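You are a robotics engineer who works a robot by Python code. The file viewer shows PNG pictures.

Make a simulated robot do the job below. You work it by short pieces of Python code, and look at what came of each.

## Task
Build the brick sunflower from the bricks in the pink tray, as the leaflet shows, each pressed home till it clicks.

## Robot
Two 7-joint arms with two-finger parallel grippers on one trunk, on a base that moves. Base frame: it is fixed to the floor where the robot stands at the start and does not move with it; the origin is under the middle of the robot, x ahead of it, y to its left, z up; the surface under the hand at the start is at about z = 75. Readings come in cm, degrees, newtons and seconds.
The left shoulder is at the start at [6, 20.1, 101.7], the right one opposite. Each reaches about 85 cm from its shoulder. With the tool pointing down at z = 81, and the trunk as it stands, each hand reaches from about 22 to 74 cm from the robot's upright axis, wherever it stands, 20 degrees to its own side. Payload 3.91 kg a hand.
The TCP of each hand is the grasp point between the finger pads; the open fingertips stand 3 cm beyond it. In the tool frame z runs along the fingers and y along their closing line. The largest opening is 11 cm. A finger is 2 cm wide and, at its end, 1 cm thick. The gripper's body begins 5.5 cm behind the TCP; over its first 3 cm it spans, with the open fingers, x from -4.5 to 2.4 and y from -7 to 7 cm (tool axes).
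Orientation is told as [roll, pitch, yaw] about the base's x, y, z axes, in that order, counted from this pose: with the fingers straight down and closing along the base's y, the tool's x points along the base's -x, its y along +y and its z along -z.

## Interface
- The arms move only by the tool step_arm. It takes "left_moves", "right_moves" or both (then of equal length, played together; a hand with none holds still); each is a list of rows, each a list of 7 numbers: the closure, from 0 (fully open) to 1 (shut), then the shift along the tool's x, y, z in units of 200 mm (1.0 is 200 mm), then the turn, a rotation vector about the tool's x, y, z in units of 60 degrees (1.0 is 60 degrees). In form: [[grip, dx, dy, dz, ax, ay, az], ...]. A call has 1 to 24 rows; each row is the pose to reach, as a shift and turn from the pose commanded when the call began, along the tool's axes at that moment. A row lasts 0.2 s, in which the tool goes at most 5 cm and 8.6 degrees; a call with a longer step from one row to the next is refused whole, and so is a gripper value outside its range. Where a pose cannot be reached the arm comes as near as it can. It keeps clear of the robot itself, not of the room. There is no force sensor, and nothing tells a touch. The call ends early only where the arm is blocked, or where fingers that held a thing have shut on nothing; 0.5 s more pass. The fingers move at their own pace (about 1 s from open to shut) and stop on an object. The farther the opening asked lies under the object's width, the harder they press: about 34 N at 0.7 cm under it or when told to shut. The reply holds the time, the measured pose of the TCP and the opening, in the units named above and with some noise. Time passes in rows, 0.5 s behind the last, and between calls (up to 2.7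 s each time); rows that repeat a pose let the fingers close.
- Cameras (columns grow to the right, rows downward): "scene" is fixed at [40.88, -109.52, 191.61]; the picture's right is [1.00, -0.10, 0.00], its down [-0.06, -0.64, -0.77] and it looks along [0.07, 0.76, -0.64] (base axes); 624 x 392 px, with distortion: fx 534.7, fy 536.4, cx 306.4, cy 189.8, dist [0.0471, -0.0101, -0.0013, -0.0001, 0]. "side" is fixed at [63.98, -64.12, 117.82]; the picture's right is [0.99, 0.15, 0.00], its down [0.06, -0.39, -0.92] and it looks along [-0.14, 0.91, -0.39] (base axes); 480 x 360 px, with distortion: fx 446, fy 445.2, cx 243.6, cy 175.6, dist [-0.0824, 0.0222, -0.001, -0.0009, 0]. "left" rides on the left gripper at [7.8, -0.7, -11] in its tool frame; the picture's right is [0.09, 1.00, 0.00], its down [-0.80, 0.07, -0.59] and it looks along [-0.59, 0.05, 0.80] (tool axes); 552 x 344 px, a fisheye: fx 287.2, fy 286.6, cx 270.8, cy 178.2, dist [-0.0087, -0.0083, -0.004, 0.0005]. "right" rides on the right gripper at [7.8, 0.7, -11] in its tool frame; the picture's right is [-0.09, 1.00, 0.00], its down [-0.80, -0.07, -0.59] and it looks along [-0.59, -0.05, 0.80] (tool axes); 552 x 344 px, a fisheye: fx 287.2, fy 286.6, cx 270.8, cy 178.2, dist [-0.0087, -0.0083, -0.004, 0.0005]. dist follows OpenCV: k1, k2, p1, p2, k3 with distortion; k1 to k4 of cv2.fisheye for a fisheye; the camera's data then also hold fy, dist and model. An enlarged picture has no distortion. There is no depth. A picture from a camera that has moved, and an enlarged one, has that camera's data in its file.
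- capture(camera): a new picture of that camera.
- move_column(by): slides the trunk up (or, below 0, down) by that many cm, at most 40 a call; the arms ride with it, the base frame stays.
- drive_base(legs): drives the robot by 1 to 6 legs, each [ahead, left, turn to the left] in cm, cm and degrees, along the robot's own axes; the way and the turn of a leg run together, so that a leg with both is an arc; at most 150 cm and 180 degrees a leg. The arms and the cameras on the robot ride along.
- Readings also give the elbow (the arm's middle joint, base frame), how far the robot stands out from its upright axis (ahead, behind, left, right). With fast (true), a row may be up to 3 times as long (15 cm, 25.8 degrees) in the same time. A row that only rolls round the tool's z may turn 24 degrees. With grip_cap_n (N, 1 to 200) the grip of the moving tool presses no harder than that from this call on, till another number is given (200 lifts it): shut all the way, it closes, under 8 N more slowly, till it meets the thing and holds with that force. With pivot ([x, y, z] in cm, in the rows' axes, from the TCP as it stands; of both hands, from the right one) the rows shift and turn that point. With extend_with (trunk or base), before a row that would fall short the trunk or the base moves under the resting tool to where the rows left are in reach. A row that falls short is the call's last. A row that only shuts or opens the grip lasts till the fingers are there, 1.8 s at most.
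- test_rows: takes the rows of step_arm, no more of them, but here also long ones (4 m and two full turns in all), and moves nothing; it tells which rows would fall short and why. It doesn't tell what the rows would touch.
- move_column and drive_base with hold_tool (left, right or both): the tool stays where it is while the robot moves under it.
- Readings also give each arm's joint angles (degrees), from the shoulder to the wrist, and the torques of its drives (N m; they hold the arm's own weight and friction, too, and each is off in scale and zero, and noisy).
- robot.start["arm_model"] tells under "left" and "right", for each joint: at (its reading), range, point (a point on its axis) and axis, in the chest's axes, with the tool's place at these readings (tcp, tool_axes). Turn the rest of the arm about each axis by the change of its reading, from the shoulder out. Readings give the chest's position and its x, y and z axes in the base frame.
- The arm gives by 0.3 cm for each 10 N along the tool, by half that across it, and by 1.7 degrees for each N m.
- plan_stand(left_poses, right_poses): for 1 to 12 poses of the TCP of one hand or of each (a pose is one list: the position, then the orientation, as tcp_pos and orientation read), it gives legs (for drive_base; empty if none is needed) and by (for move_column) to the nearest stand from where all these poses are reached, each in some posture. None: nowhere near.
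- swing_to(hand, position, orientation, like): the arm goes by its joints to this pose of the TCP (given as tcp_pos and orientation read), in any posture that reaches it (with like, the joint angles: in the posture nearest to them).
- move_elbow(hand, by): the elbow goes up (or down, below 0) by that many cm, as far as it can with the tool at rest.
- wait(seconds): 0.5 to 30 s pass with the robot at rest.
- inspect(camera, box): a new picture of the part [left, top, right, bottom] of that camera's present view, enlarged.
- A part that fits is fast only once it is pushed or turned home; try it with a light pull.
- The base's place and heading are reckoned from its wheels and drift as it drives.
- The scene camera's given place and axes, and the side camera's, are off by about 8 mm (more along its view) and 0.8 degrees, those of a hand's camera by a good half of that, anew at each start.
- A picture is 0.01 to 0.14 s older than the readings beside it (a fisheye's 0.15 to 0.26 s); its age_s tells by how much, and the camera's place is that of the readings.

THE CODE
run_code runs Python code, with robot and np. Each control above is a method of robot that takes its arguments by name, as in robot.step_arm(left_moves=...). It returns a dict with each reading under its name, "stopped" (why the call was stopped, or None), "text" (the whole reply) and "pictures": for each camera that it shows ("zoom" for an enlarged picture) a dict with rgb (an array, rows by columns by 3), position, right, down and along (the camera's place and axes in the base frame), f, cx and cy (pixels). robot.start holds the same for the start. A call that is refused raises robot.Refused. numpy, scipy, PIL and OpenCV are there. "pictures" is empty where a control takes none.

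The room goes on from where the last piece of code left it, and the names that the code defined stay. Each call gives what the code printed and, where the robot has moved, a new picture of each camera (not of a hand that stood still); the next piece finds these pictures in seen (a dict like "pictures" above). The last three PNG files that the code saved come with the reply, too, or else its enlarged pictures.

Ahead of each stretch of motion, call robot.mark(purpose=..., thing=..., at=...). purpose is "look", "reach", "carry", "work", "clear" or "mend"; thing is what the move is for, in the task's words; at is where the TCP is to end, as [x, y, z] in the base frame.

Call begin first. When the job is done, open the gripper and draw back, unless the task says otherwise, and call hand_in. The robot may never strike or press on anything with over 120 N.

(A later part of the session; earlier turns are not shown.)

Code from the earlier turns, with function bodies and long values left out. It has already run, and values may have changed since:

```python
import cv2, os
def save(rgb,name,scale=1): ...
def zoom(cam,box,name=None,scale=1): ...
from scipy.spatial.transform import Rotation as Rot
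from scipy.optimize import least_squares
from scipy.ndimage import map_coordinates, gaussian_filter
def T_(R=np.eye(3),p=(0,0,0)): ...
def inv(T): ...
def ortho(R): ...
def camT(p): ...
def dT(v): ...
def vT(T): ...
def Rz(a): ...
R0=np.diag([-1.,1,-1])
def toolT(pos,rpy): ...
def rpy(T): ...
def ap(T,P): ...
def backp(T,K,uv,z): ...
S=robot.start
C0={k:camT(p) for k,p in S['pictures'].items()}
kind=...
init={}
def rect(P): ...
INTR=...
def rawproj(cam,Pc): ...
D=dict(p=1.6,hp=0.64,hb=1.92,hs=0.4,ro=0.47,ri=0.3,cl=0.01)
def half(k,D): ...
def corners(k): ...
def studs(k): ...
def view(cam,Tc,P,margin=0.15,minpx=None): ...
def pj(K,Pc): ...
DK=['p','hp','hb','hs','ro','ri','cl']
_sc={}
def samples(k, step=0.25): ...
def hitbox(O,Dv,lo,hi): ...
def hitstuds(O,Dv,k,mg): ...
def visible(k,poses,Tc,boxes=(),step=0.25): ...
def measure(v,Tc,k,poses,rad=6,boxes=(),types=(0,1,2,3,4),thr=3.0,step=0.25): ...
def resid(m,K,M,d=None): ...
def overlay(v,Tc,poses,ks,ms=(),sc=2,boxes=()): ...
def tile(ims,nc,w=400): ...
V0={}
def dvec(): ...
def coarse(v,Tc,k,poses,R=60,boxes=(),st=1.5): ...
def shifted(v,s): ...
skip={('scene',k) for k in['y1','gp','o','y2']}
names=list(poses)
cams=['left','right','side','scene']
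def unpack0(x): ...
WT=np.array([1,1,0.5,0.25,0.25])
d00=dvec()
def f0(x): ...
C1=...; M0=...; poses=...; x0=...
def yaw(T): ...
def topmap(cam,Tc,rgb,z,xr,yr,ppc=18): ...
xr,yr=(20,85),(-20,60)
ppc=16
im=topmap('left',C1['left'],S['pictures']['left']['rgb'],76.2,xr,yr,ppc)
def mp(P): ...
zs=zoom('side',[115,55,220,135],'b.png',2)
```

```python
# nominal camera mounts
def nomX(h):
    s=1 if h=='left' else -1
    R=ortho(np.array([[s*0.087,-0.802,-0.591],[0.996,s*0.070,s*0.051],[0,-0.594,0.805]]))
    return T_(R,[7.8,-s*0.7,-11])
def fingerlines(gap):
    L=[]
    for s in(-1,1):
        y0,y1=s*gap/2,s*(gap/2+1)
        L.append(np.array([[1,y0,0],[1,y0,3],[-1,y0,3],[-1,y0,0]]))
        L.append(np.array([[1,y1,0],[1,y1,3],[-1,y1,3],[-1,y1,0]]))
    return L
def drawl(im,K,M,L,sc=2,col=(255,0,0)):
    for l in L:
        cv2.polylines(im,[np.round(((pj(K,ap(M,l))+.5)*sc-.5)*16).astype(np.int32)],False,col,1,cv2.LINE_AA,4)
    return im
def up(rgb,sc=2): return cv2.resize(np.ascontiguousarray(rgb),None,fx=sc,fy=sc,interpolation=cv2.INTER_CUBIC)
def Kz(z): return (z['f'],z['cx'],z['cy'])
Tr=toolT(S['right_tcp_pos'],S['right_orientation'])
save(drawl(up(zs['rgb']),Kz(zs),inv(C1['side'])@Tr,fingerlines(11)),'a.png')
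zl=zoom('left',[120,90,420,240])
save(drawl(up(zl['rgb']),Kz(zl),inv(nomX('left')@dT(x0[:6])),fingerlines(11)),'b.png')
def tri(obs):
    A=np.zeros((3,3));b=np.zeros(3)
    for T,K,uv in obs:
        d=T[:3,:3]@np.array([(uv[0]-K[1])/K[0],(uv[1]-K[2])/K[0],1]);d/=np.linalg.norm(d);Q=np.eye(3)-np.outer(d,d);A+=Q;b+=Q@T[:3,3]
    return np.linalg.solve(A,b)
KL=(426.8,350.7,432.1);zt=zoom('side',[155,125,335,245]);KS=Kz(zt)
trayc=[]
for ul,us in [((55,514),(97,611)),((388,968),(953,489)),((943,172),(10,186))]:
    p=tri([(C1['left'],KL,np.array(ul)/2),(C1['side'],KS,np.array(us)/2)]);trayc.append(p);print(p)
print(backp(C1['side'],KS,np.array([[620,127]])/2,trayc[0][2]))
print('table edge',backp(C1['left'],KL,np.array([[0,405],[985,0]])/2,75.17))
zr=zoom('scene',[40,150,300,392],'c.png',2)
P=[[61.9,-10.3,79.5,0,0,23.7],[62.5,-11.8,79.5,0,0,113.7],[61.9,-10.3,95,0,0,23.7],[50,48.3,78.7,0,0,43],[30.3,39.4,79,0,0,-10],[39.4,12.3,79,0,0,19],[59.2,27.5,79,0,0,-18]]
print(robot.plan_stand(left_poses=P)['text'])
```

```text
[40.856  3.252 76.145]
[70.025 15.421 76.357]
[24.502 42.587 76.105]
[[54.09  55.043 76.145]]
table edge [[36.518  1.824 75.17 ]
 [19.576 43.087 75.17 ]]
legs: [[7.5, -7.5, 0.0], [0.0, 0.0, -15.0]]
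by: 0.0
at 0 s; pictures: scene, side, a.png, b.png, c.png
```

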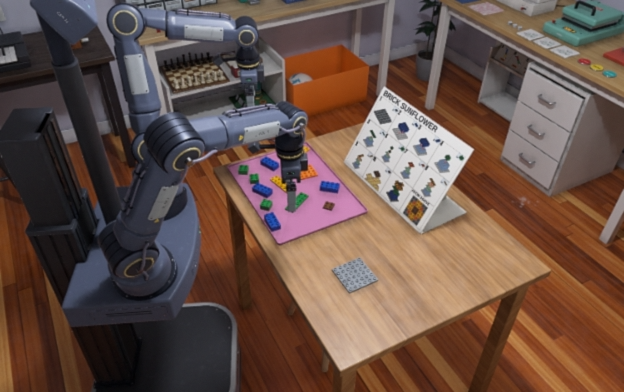

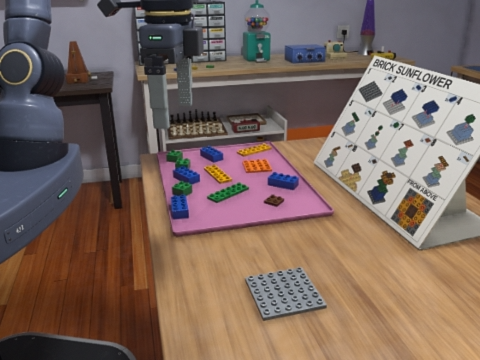

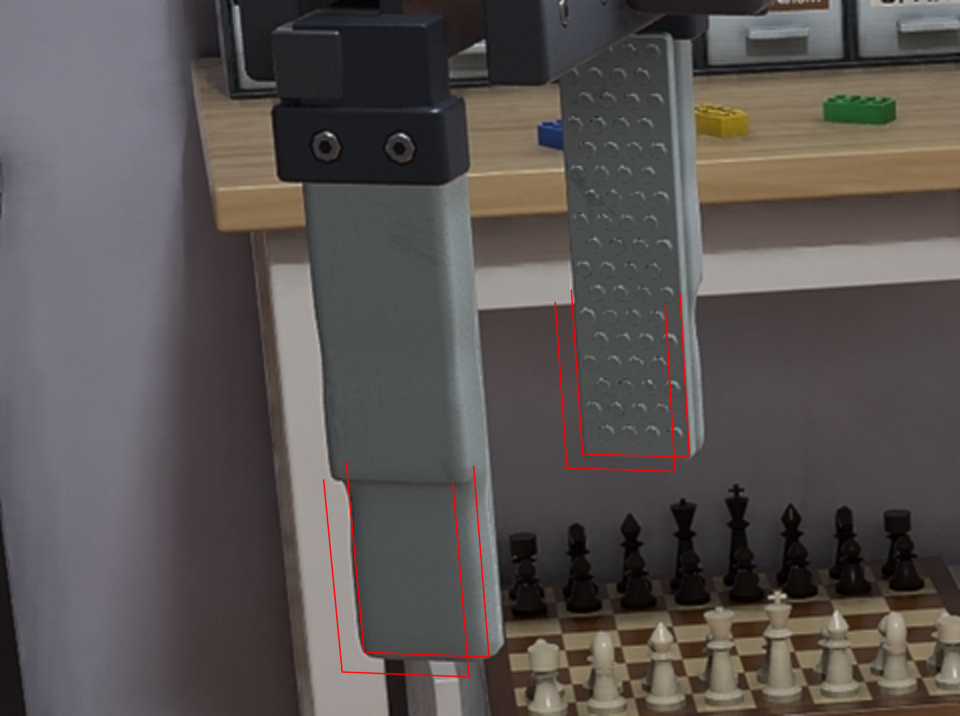

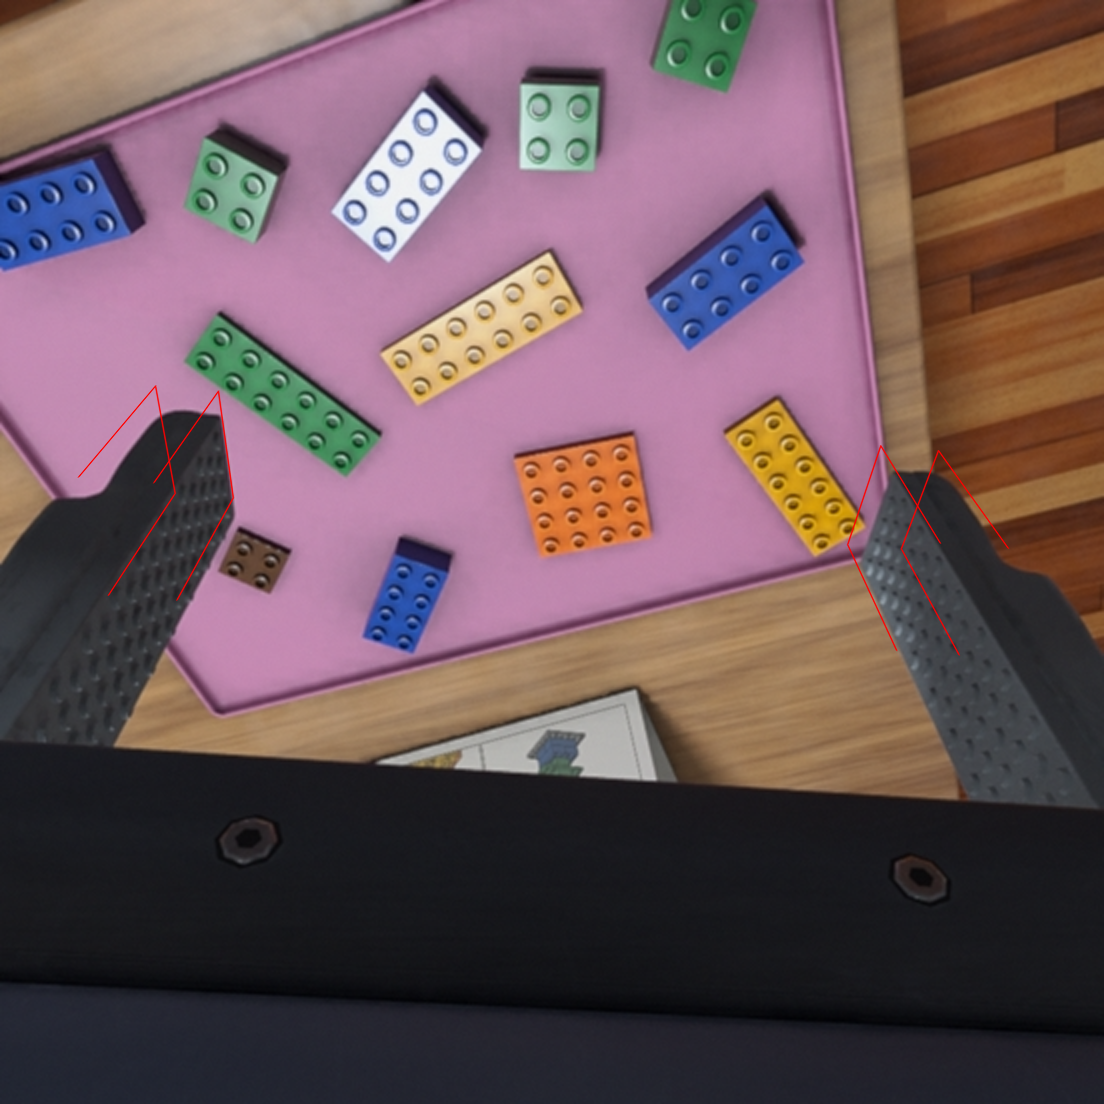

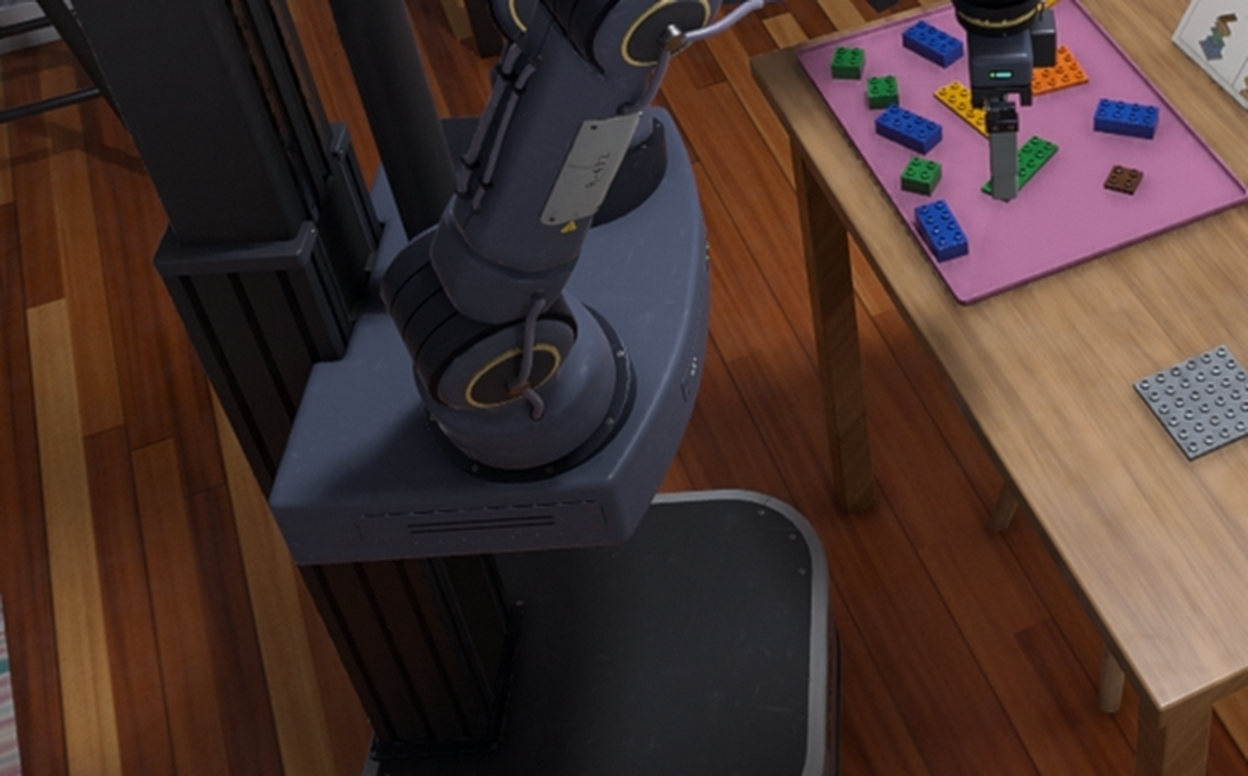

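```python
robot.mark(purpose='reach',thing='first blue brick in the pink tray',at=[58.9,27.5,79.2])
r=robot.drive_base(legs=[[2.2,-9.8,-20]])
print(r['text']);print(r['pictures'].keys())
LAST=r
```

```text
time_s: 1.9
left_tcp_pos: [44.68, 10.37, 108.21]
left_orientation: [-0.1, 0.0, -19.9]
left_finger_gap: 11.01
left_joint angles: [5.6, -3.8, -1.5, 100.2, -20.2, 81.5, -4.4]
left_joint torques: [-1.55, -6.18, 2.15, -7.4, -0.06, -0.06, -0.07]
left_elbow: [14.89, 18.45, 133.73]
right_tcp_pos: [41.39, -27.67, 102.95]
right_orientation: [-0.1, 0.0, -19.8]
right_finger_gap: 10.99
right_joint angles: [-27.8, 30.9, 5.4, 86.7, -20.3, 74.8, 40.2]
right_joint torques: [-4.78, -10.65, 2.62, -6.32, -0.04, -0.19, 0.07]
right_elbow: [12.83, -38.32, 132.0]
trunk travel left (down, up): [-46.1, 12.9]
robot x, y, heading: [0.41, -9.85, -19.6]
stands out: [49.8, 28.7, 40.9, 29.5]
chest position: [0.67, -9.69, 101.67]
chest axes: [[0.9408, -0.3388, -0.0014], [0.3388, 0.9408, -0.0006], [0.0016, 0.0001, 1.0]]
dict_keys([])
at 2 s; pictures: scene, right, left, side
```

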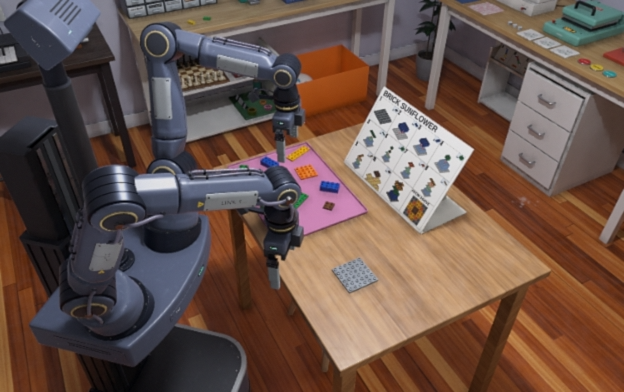

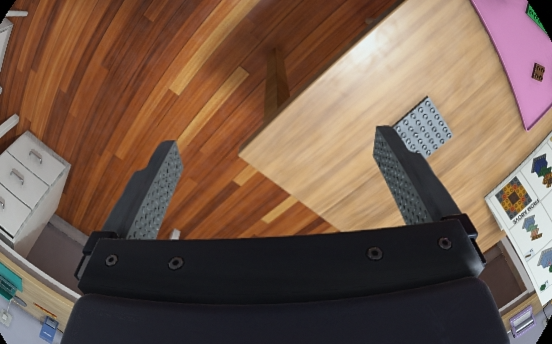

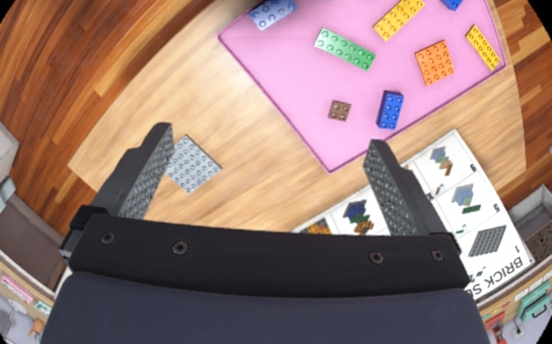

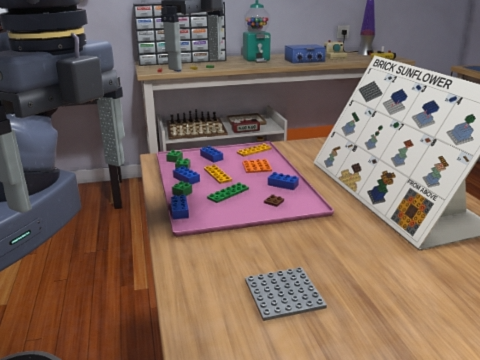

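```python
Xn=nomX('left')
X=T_(np.eye(3),[0.27,0,0.2])@Xn@dT(x0[:6])
G=T_(np.eye(3),[0.27,0,0.18])   # map frame <- robot's reported frame
def handboxes(Tt,gap,mg=0.15):
    B=[]
    for s in(-1,1):
        for th,z0,z1,w in((1.0,0,3,1.0),(1.9,-5.5,0.1,1.1)):
            ys=sorted([s*(gap/2-mg),s*(gap/2+th+mg)]);B.append((Tt,(-w-mg,ys[0],z0),(w+mg,ys[1],z1+mg)))
    B.append((Tt,(-4.6,-7.2,-9),(2.5,7.2,-5.3)));B.append((Tt,(-4.6,-5,-25),(4.6,5,-11.5)))
    return B
def robust(r,c=0.7): return np.sign(r)*np.sqrt(np.log1p((r/c)**2))*c
def inview(cam,Tc,P,mg=8):
    Pc=ap(inv(Tc),P)
    if (Pc[:,2]<1).any(): return False
    uv=rawproj(cam,Pc.mean(0)[None])[0];W,H=INTR[cam]['wh']
    return mg<uv[0]<W-mg and mg<uv[1]<H-mg and np.degrees(np.arctan2(np.linalg.norm(Pc.mean(0)[:2]),Pc.mean(0)[2]))<48
def locate_cam(Tc,ks,gap,R=40,cam='left',vs=None,verbose=True):
    bx=lambda T: handboxes(T@inv(X),gap) if cam=='left' else ()
    if vs is None:
        vs={}
        for k in ks:
            P=ap(poses[k],corners(k))
            if inview(cam,Tc,P) and (visible(k,poses,Tc,bx(Tc))&(samples(k)[4]<3)).sum()>20:
                v=view(cam,Tc,P,margin=0.15,minpx=(60,60))
                if v: vs[k]=v
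    ms={};sh={}
    for k,v in vs.items():
        sh[k],q=coarse(v,Tc,k,poses,R=R,boxes=bx(Tc));ms[k]=measure(shifted(v,sh[k]),Tc,k,poses,rad=6,boxes=bx(Tc),types=(0,1,2))
    for rad in (5,3,3,0):
        f=lambda x: robust(np.concatenate([resid(m,vs[k]['K'],inv(Tc@dT(x))@poses[k])*WT[m['ty']] for k,m in ms.items()]),3 if rad==5 else 0.7)
        o=least_squares(f,np.zeros(6));Tc=Tc@dT(o.x)
        if rad: ms={k:measure(v,Tc,k,poses,rad=rad,boxes=bx(Tc)) for k,v in vs.items()}
    if verbose: print('cam fit',{k:(tuple(int(a) for a in sh[k]),len(m['uv']),round(float(np.median(np.abs(resid(m,vs[k]['K'],inv(Tc)@poses[k])))),2)) for k,m in ms.items() if len(m['uv'])})
    return Tc,vs,ms
Trep=camT(seen['left'])@inv(Xn);print(Trep[:3,3],rpy(Trep))
Tc,vs,ms=locate_cam(G@Trep@X,list(poses),11)
print(vT(inv(G@Trep@X)@Tc))
Tt=Tc@inv(X);print(Tt[:3,3],rpy(Tt))
CAL=[(Trep,Tc)]
ims=[];FV=[]
for s in(-1,1):
    v=view('left',X,np.array([[1,s*5.5,3],[-1,s*5.5,3],[1,s*6.5,3],[1,s*6.5,0],[-1,s*5.5,0]]),minpx=(60,60));FV.append(v)
    ims.append(drawl(up(v['rgb']),v['K'],inv(X),fingerlines(11)))
save(tile(ims,2,800),'a.png')
v=view('side',C1['side'],ap(Tt,np.concatenate(fingerlines(11))));save(drawl(up(v['rgb']),v['K'],inv(C1['side'])@Tt,fingerlines(11)),'b.png')
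v=view('scene',C1['scene'],ap(Tt,np.concatenate(fingerlines(11))));save(drawl(up(v['rgb']),v['K'],inv(C1['scene'])@Tt,fingerlines(11)),'c.png')
```

```text
[ 44.734  10.429 108.32 ] [ -0.083  -0.007 -19.741]
cam fit {'b1': ((3, 19), 50, 0.61), 'y1': ((0, 11), 248, 0.27), 'gp': ((2, 12), 151, 0.42), 'o': ((1, 11), 308, 0.19), 'b4': ((2, 14), 206, 0.2), 'br': ((3, 14), 124, 0.32), 'base': ((3, 10), 432, 0.23)}
[-0.003 -0.092 -0.027  0.271 -0.106  0.025]
[ 44.86   10.438 108.429] [ -0.177   0.256 -19.824]
at 2 s; pictures: a.png, b.png, c.png
```

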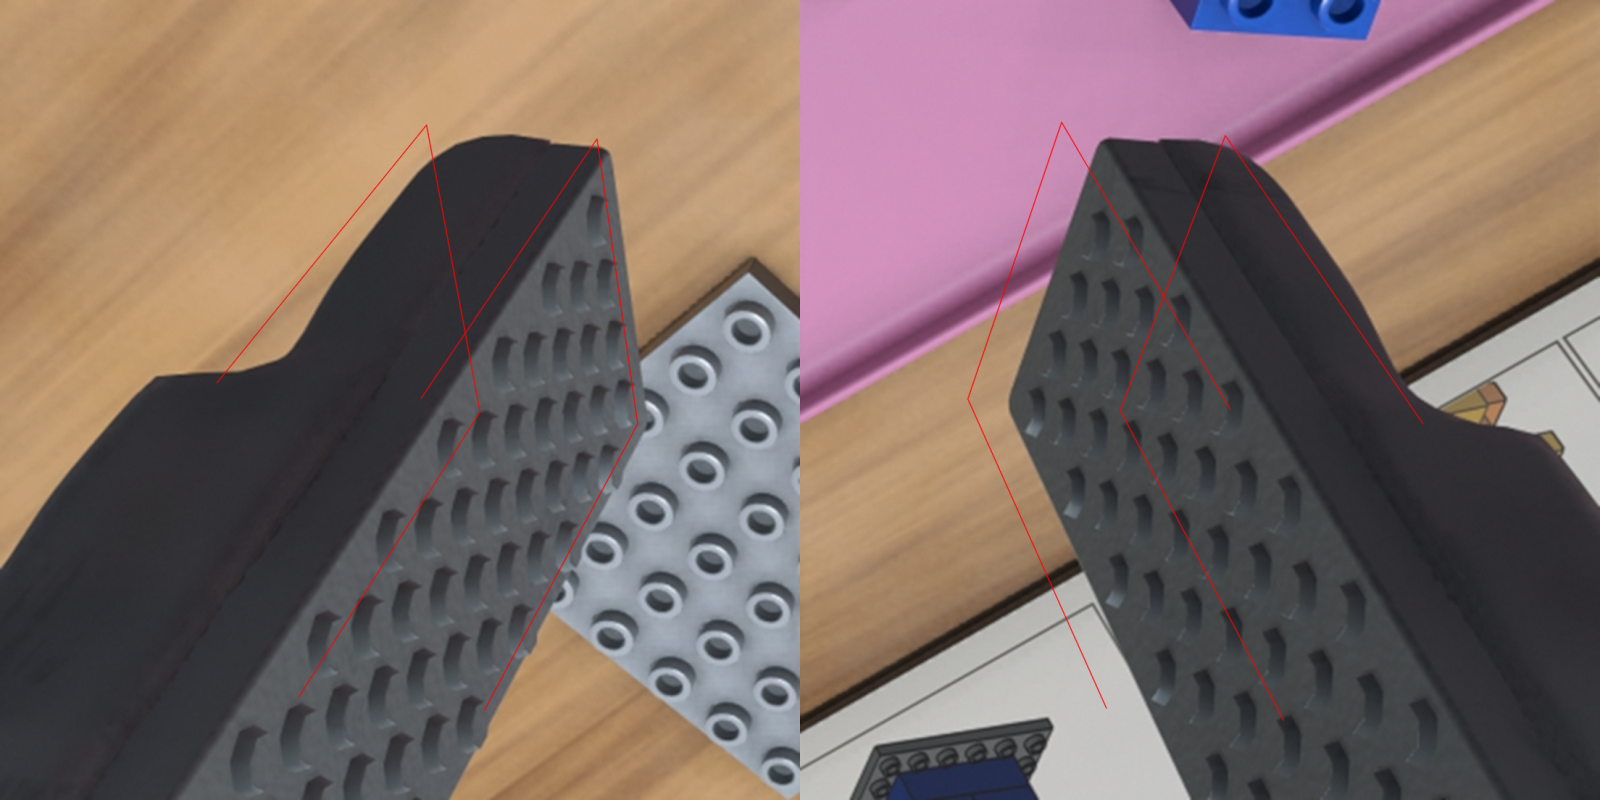

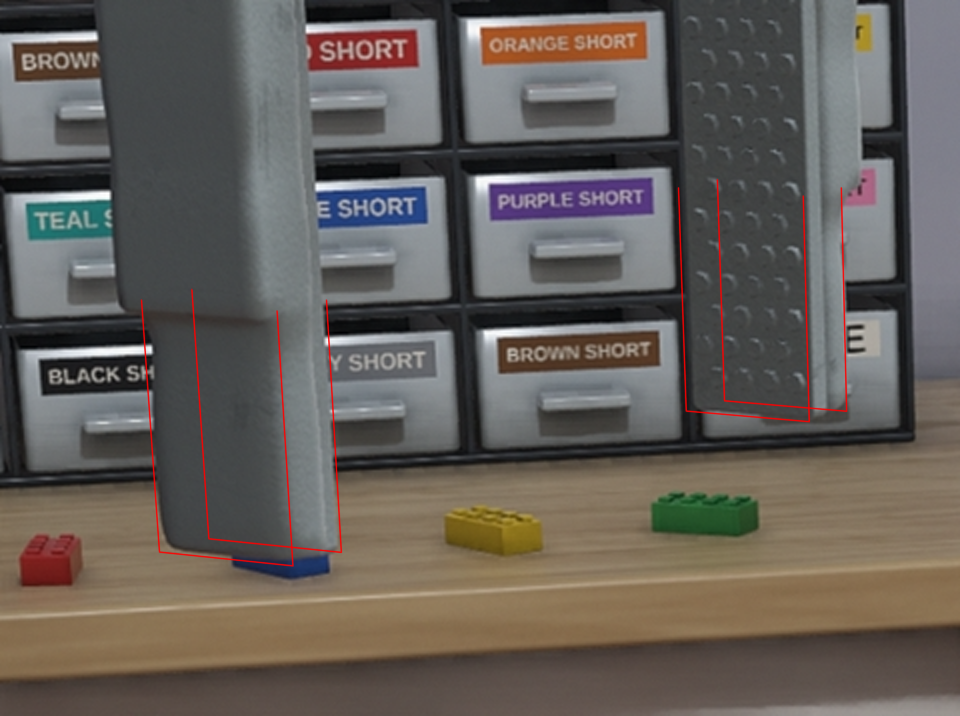

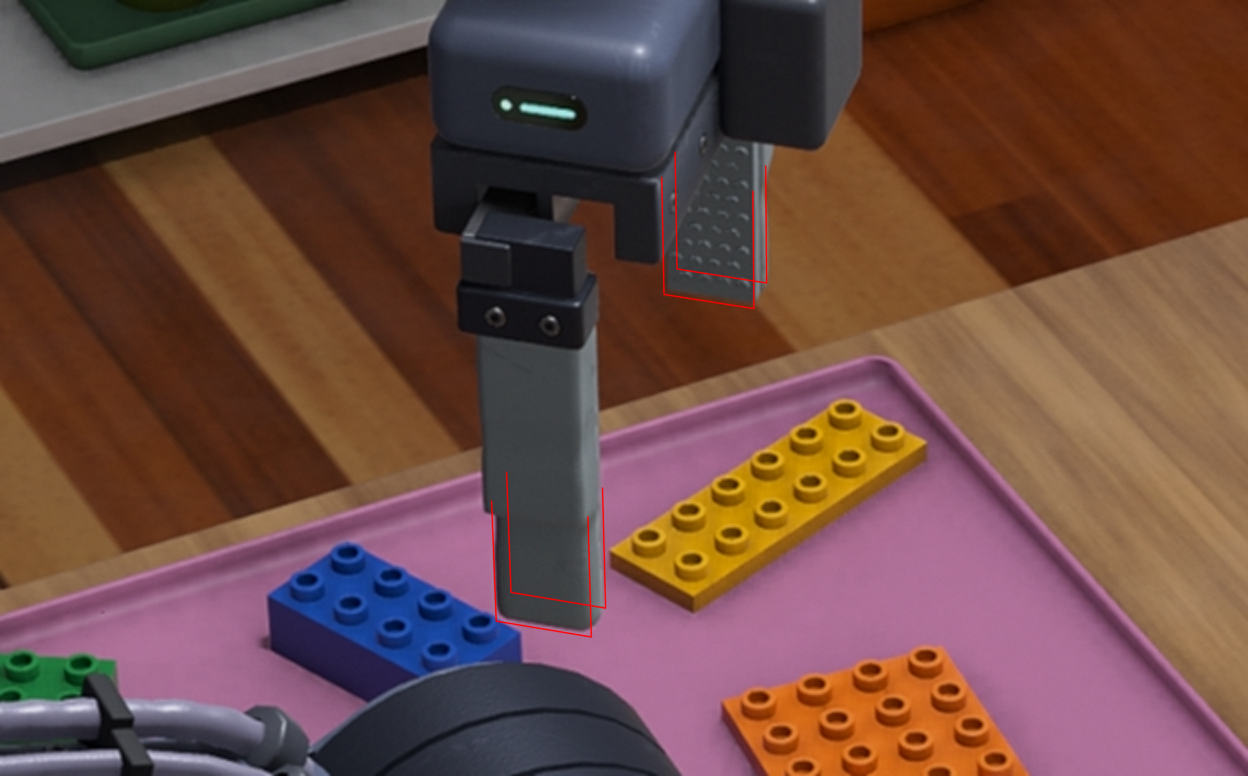

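```python
X=T_(np.eye(3),[0.02,-0.14,0.03])@X
def rectpts(c,ang,a,b,n=30):
    t=np.linspace(-1,1,n);P=np.r_[np.c_[t*a,0*t+b],np.c_[t*a,0*t-b],np.c_[0*t+a,t*b],np.c_[0*t-a,t*b]]
    return P@Rz(ang)[:2,:2].T+c
TR=np.array([[40.86,3.25],[70.2,15.4],[54.0,54.9],[24.5,42.6]])
rim=np.concatenate([np.linspace(TR[i],TR[(i+1)%4],300) for i in range(4)])
def clearance(k,psi,gap,gone=()):
    out=[]
    for s in(-1,1):
        F=rectpts(poses[k][:2,3]+Rz(psi)[:2,1]*s*(gap/2+0.5),psi,1,0.5)
        d={j:np.linalg.norm(F[:,None]-rectpts(T[:2,3],yaw(T),*half(j,D)[:2])[None],axis=2).min() for j,T in poses.items() if j!=k and j not in gone}
        d['rim']=np.linalg.norm(F[:,None]-rim[None],axis=2).min()-0.25
        j=min(d,key=d.get);out.append((j,round(float(d[j]),2)))
    return out
gone=[]
for k,opts in [('b4',[(-18.4,5.5)]),('b2',[(51.5,8)]),('b3',[(45.3,8)]),('b1',[(19.3,8)]),('g1',[(66.3,5),(-23.7,5)]),('gp',[(52.8,5)]),('g2',[(3.2,5)]),('g3',[(-10.1,5)]),('o',[(17.3,8.2)]),('y1',[(35.3,11),(-54.7,5)]),('y2',[(43.4,5),(-46.6,11)]),('br',[(64.4,5),(-25.6,5)])]:
    for psi,g in opts: print(k,psi,g,clearance(k,psi,g,gone))
    gone.append(k)
# dead reckoning of the commanded pose, in the map frame
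Tt=Tc@inv(X)
Tcmd=toolT(Tt[:3,3],[0,0,-19.8])
def gapc(g): return float(np.clip(1-g/11,0,1))
GRIP=0.0
def mkrows(Ts,grips):
    rows=[]
    for T,g in zip(Ts,grips):
        v=vT(inv(Tcmd)@T);rows.append([float(g)]+[float(a) for a in v[:3]/20]+[float(a) for a in v[3:]/60])
    return rows
def curve(pts,rad):
    pts=[np.array(p,float) for p in pts];out=[pts[0]]
    for i in range(1,len(pts)-1):
        a,b,c=pts[i-1:i+2];la,lc=np.linalg.norm(a-b),np.linalg.norm(c-b)
        ra,rc=rad[i-1];p0=b+(a-b)/la*min(ra,la*(1 if i==1 else .5));p2=b+(c-b)/lc*min(rc,lc*(1 if i==len(pts)-2 else .5))
        out+=list(np.linspace(out[-1],p0,60)[1:]);t=np.linspace(0,1,80)[1:,None];out+=list((1-t)**2*p0+2*t*(1-t)*b+t*t*p2)
    out+=list(np.linspace(out[-1],pts[-1],60)[1:]);return np.array(out)
def plan(T1,via=(),rad=(),vmax=4.6,acc=1.3):
    P=curve([Tcmd[:3,3],*via,T1[:3,3]],rad);rv=Rot.from_matrix(Tcmd[:3,:3].T@T1[:3,:3]).as_rotvec();ang=np.degrees(np.linalg.norm(rv))
    ds=np.linalg.norm(np.diff(P,axis=0),axis=1);dh=np.linalg.norm(np.diff(P[:,:2],axis=0),axis=1) if via else np.ones(len(ds))
    u=np.r_[0,np.cumsum(dh)]/dh.sum();c=np.r_[0,np.cumsum(np.maximum(ds,np.diff(u)*ang*4.6/8.2)+1e-9)];L=c[-1]
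    for n in range(1,60):
        i=np.arange(n)+.5;sp=np.minimum(vmax,acc*np.minimum(i,n-i))
        if sp.sum()>=L: break
    s=np.cumsum(sp)/sp.sum()*L
    return [T_(Tcmd[:3,:3]@Rot.from_rotvec(rv*np.interp(x,c,u)).as_matrix(),[np.interp(x,c,P[:,j]) for j in range(3)]) for x in s]
LOG=[]
def run(Ts,grips=None,quiet=False,**kw):
    global Tcmd,GRIP,LAST,Trep
    if grips is None: grips=GRIP
    if np.isscalar(grips): grips=[grips]*len(Ts)
    r=robot.step_arm(left_moves=mkrows(Ts,grips),**kw);Tcmd=Ts[-1].copy();GRIP=grips[-1];LAST=r
    if 'left' in r['pictures']: Trep=camT(r['pictures']['left'])@inv(Xn)
    LOG.append((Tcmd.copy(),Trep.copy(),{k:v for k,v in r.items() if k!='pictures'}))
    if r['stopped']: print('STOPPED',r['text'])
    if not quiet: print(len(Ts),'rows t',r['time_s'],'cmd',Tcmd[:3,3],rpy(Tcmd),'read',r['left_tcp_pos'],r['left_orientation'],'gap',r['left_finger_gap'],'\n   q',r['left_joint angles'],'tau',r['left_joint torques'],'chest z',r['chest position'][2])
    return r
T1=toolT([*poses['b4'][:2,3],83.0],[0,0,-18.36])
Ts=plan(T1,via=[[*T1[:2,3],90]],rad=[(20,6)]);print(len(Ts))
print(robot.test_rows(left_moves=mkrows(Ts,[0.5]*len(Ts)))['text'])
tests=[toolT([*poses['b4'][:2,3],79.4],[0,0,-18.4]),toolT([61.3,-8.8,86],[0,0,23.7]),toolT([61.3,-8.8,79.4],[0,0,23.7]),toolT([36.6,27.8,84],[0,0,51.5]),toolT([36.6,27.8,79.4],[0,0,51.5]),toolT([62.5,-11.8,86],[0,0,113.7]),toolT([62.5,-11.8,79],[0,0,113.7]),toolT([61.9,-10.3,96],[0,0,23.7]),toolT([50,48.3,78.7],[0,0,43.4])]
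print(robot.test_rows(left_moves=mkrows(tests,[0.5]*len(tests)))['text'])
```

```text
b4 -18.4 5.5 [('br', 3.13), ('rim', 2.12)]
b2 51.5 8 [('g1', 2.54), ('g2', 0.77)]
b3 45.3 8 [('y1', 2.03), ('rim', 1.0)]
b1 19.3 8 [('rim', 0.62), ('g1', 0.93)]
g1 66.3 5 [('gp', 2.57), ('rim', 0.26)]
g1 -23.7 5 [('rim', 0.18), ('rim', 4.51)]
gp 52.8 5 [('br', 5.12), ('y1', 2.02)]
g2 3.2 5 [('rim', 3.16), ('g3', 1.22)]
g3 -10.1 5 [('rim', 1.18), ('rim', 1.46)]
o 17.3 8.2 [('y1', 6.48), ('y2', 2.92)]
y1 35.3 11 [('br', 10.71), ('y2', 9.99)]
y1 -54.7 5 [('rim', 9.11), ('y2', 10.13)]
y2 43.4 5 [('rim', 3.73), ('rim', 0.69)]
y2 -46.6 11 [('rim', 5.34), ('rim', -0.24)]
br 64.4 5 [('rim', 4.39), ('rim', 8.85)]
br -25.6 5 [('rim', 4.58), ('rim', 6.55)]
12
every row is in reach
every row is in reach
at 2 s; pictures: scene, side
```

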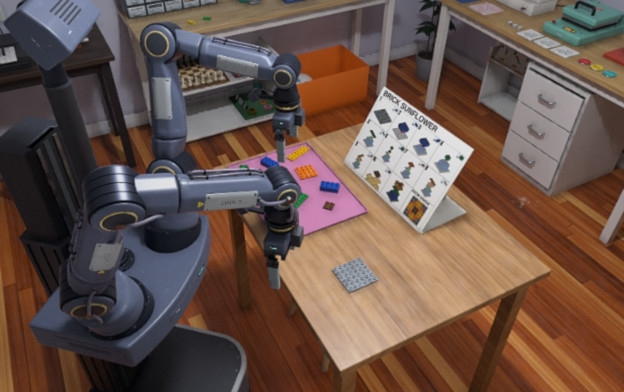

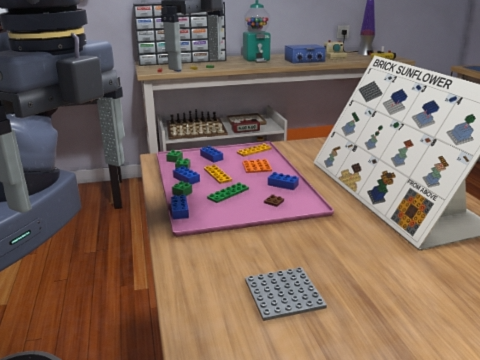

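```python
def at(T): return [round(float(a),1) for a in (inv(G)@T)[:3,3]]
robot.mark(purpose='reach',thing='first blue brick in the pink tray',at=at(toolT([*poses['b4'][:2,3],79.4],[0,0,0])))
r=run(Ts,list(np.minimum(1,np.arange(1,len(Ts)+1)/6)*gapc(5.5)))
print(r['pictures'].keys())
Tc,vs,ms=locate_cam(Tcmd@X,list(poses),5.5,R=60)
Tt=Tc@inv(X);print('seen',Tt[:3,3],rpy(Tt),'rep',Trep[:3,3],rpy(Trep));CAL.append((Trep,Tc))
def showside(Tt,gap,ks,name,cam='side',extra=None):
    P=np.concatenate([ap(Tt,np.concatenate(fingerlines(gap)))]+[ap(poses[k],corners(k)) for k in ks])
    v=view(cam,C1[cam],P,margin=0.05);save(drawl(overlay(v,C1[cam],poses,ks,boxes=handboxes(Tt,gap)),v['K'],inv(C1[cam])@Tt,fingerlines(gap),col=(255,255,0)),name);return v
showside(Tt,r['left_finger_gap'],['b4'],'a.png')
save(overlay(vs['b4'],Tc,poses,['b4']),'b.png')
```

```text
12 rows t 4.7 cmd [59.194 27.536 83.   ] [  0.     0.   -18.36] read [58.96, 27.44, 82.82] [0.0, 0.0, -18.5] gap 5.45 
   q [33.0, 37.2, -12.9, 79.4, -9.2, 50.6, -36.0] tau [-3.62, -16.8, 0.8, -5.88, -0.15, -0.1, -0.01] chest z 101.8
dict_keys([])
cam fit {'b4': ((8, -3), 161, 0.35), 'br': ((14, -3), 84, 0.61)}
seen [59.226 27.377 83.034] [  0.19    0.369 -18.441] rep [ 44.734  10.429 108.32 ] [ -0.083  -0.007 -19.741]
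at 5 s; pictures: scene, left, side, a.png, b.png
```

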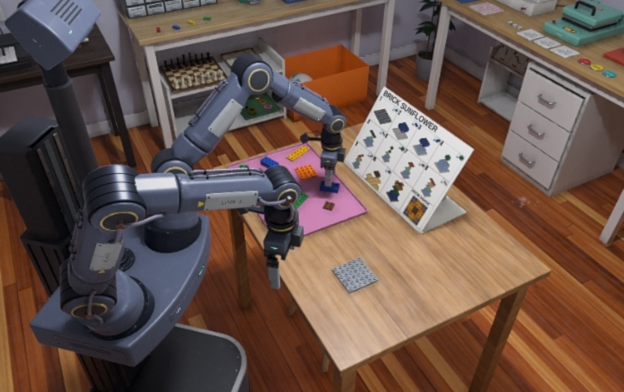

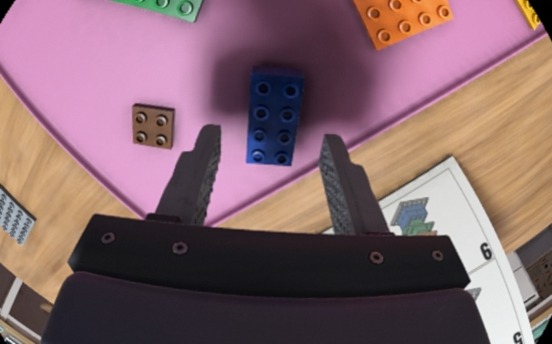

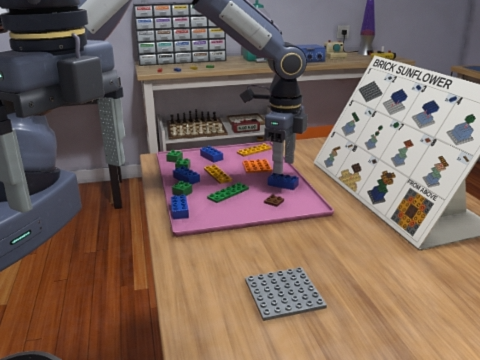

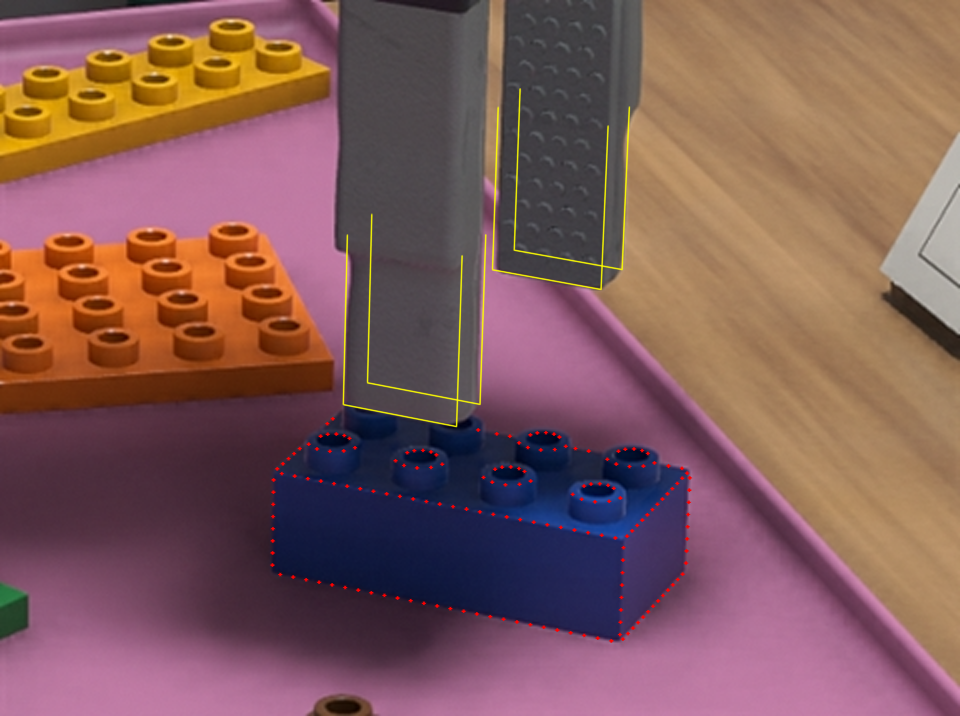

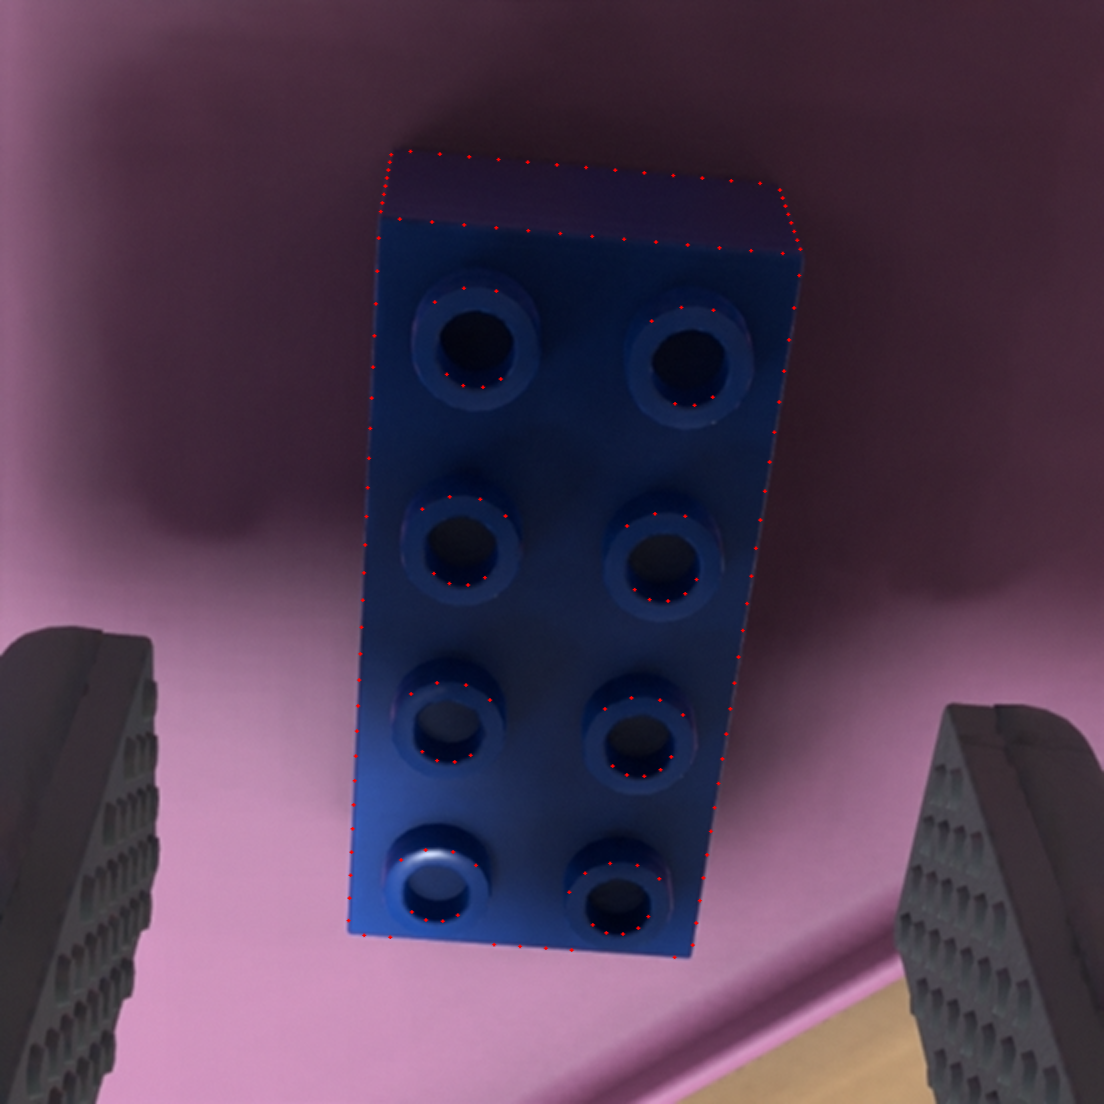

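```python
Trep=vs['b4']['T']@inv(Xn);CAL[-1]=(Trep,Tc);print(Trep[:3,3],rpy(Trep))
TIP=T_(np.eye(3),[0,0,3])
Xold=X.copy();X=TIP@dT(np.array([-0.04,0,0,0,0.22,0]))@inv(TIP)@X
Tt=Tc@inv(X);print(Tt[:3,3],rpy(Tt))
Tcmd[:3,3]=Tt[:3,3]
T1=toolT([*poses['b4'][:2,3],79.38],[0,0,-18.3])
Ts=plan(T1,acc=1.0)
r=run(Ts+[T1],[GRIP]*len(Ts)+[1.0])
def fit_obj(k,obs,R=30,dof=6,prior=None,verbose=True,step=0.25):
    # obs: list of (view, camera pose, occluders); refines poses[k]
    ms=[];sh=[]
    for v,Tc,bx in obs:
        s=coarse(v,Tc,k,poses,R=R,boxes=bx)[0] if R else (0,0);sh.append(tuple(int(a) for a in s))
        ms.append(measure(shifted(v,s),Tc,k,poses,rad=7,boxes=bx,types=(0,1,2),step=step))
    for rad in (5,3,3,0):
        T0=poses[k]
        ex=(lambda x:x) if dof==6 else (lambda x:np.array([x[0],x[1],0,0,0,x[2]]))
        def f(x):
            r=robust(np.concatenate([resid(m,v['K'],inv(Tc)@T0@dT(ex(x)))*WT[m['ty']] for m,(v,Tc,bx) in zip(ms,obs)]),3 if rad==5 else 0.7)
            return np.r_[r,0.05*x]
        o=least_squares(f,np.zeros(dof));poses[k]=T0@dT(ex(o.x))
        if rad: ms=[measure(v,Tc,k,poses,rad=rad,boxes=bx,thr=2,step=step) for v,Tc,bx in obs]
    if verbose: print(' fit',k,sh,[(len(m['uv']),round(float(np.median(np.abs(resid(m,v['K'],inv(Tc)@poses[k])))),2)) for m,(v,Tc,bx) in zip(ms,obs) if len(m['uv'])])
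    return ms
def inhand(k,Tt,gap,name='b.png',R=40):
    global Trep
    Tc=Tt@X;v=view('left',Tc,ap(poses[k],corners(k)),margin=0.12,minpx=(70,70));bx=handboxes(Tt,gap+0.3)
    ms=fit_obj(k,[(v,Tc,bx)],R=R,step=0.12);H=inv(Tt)@poses[k];Trep=v['T']@inv(Xn)
    Hh=T_(R0)@H;print(' in hand (x ahead, z up):',Hh[:3,3],Rot.from_matrix(Hh[:3,:3]).as_euler('zxy',degrees=True),'rep',Trep[:3,3],rpy(Trep))
    if name: save(overlay(v,Tc,poses,[k],ms,boxes=bx),name)
    return H
P0={k:T.copy() for k,T in poses.items()}
H=inhand('b4',Tcmd,r['left_finger_gap'])
showside(Tcmd,r['left_finger_gap'],['b4'],'a.png');
```

```text
[59.018 27.327 82.753] [  0.052   0.058 -18.311]
[59.178 27.393 83.034] [  0.19    0.149 -18.442]
5 rows t 8.0 cmd [59.194 27.536 79.38 ] [  0.    0.  -18.3] read [58.84, 27.54, 79.09] [0.0, 0.3, -18.4] gap 3.05 
   q [34.6, 41.2, -12.6, 79.4, -8.8, 46.6, -36.4] tau [-4.06, -17.65, 0.99, -5.81, -0.09, 0.06, -0.01] chest z 101.8
 fit b4 [(1, 9)] [(221, 0.36)]
 in hand (x ahead, z up): [ 0.09   0.019 -3.666] [-0.096  0.024 -0.281] rep [58.873 27.469 79.018] [ -0.027   0.382 -18.338]
at 8 s; pictures: scene, left, side, b.png, a.png
```

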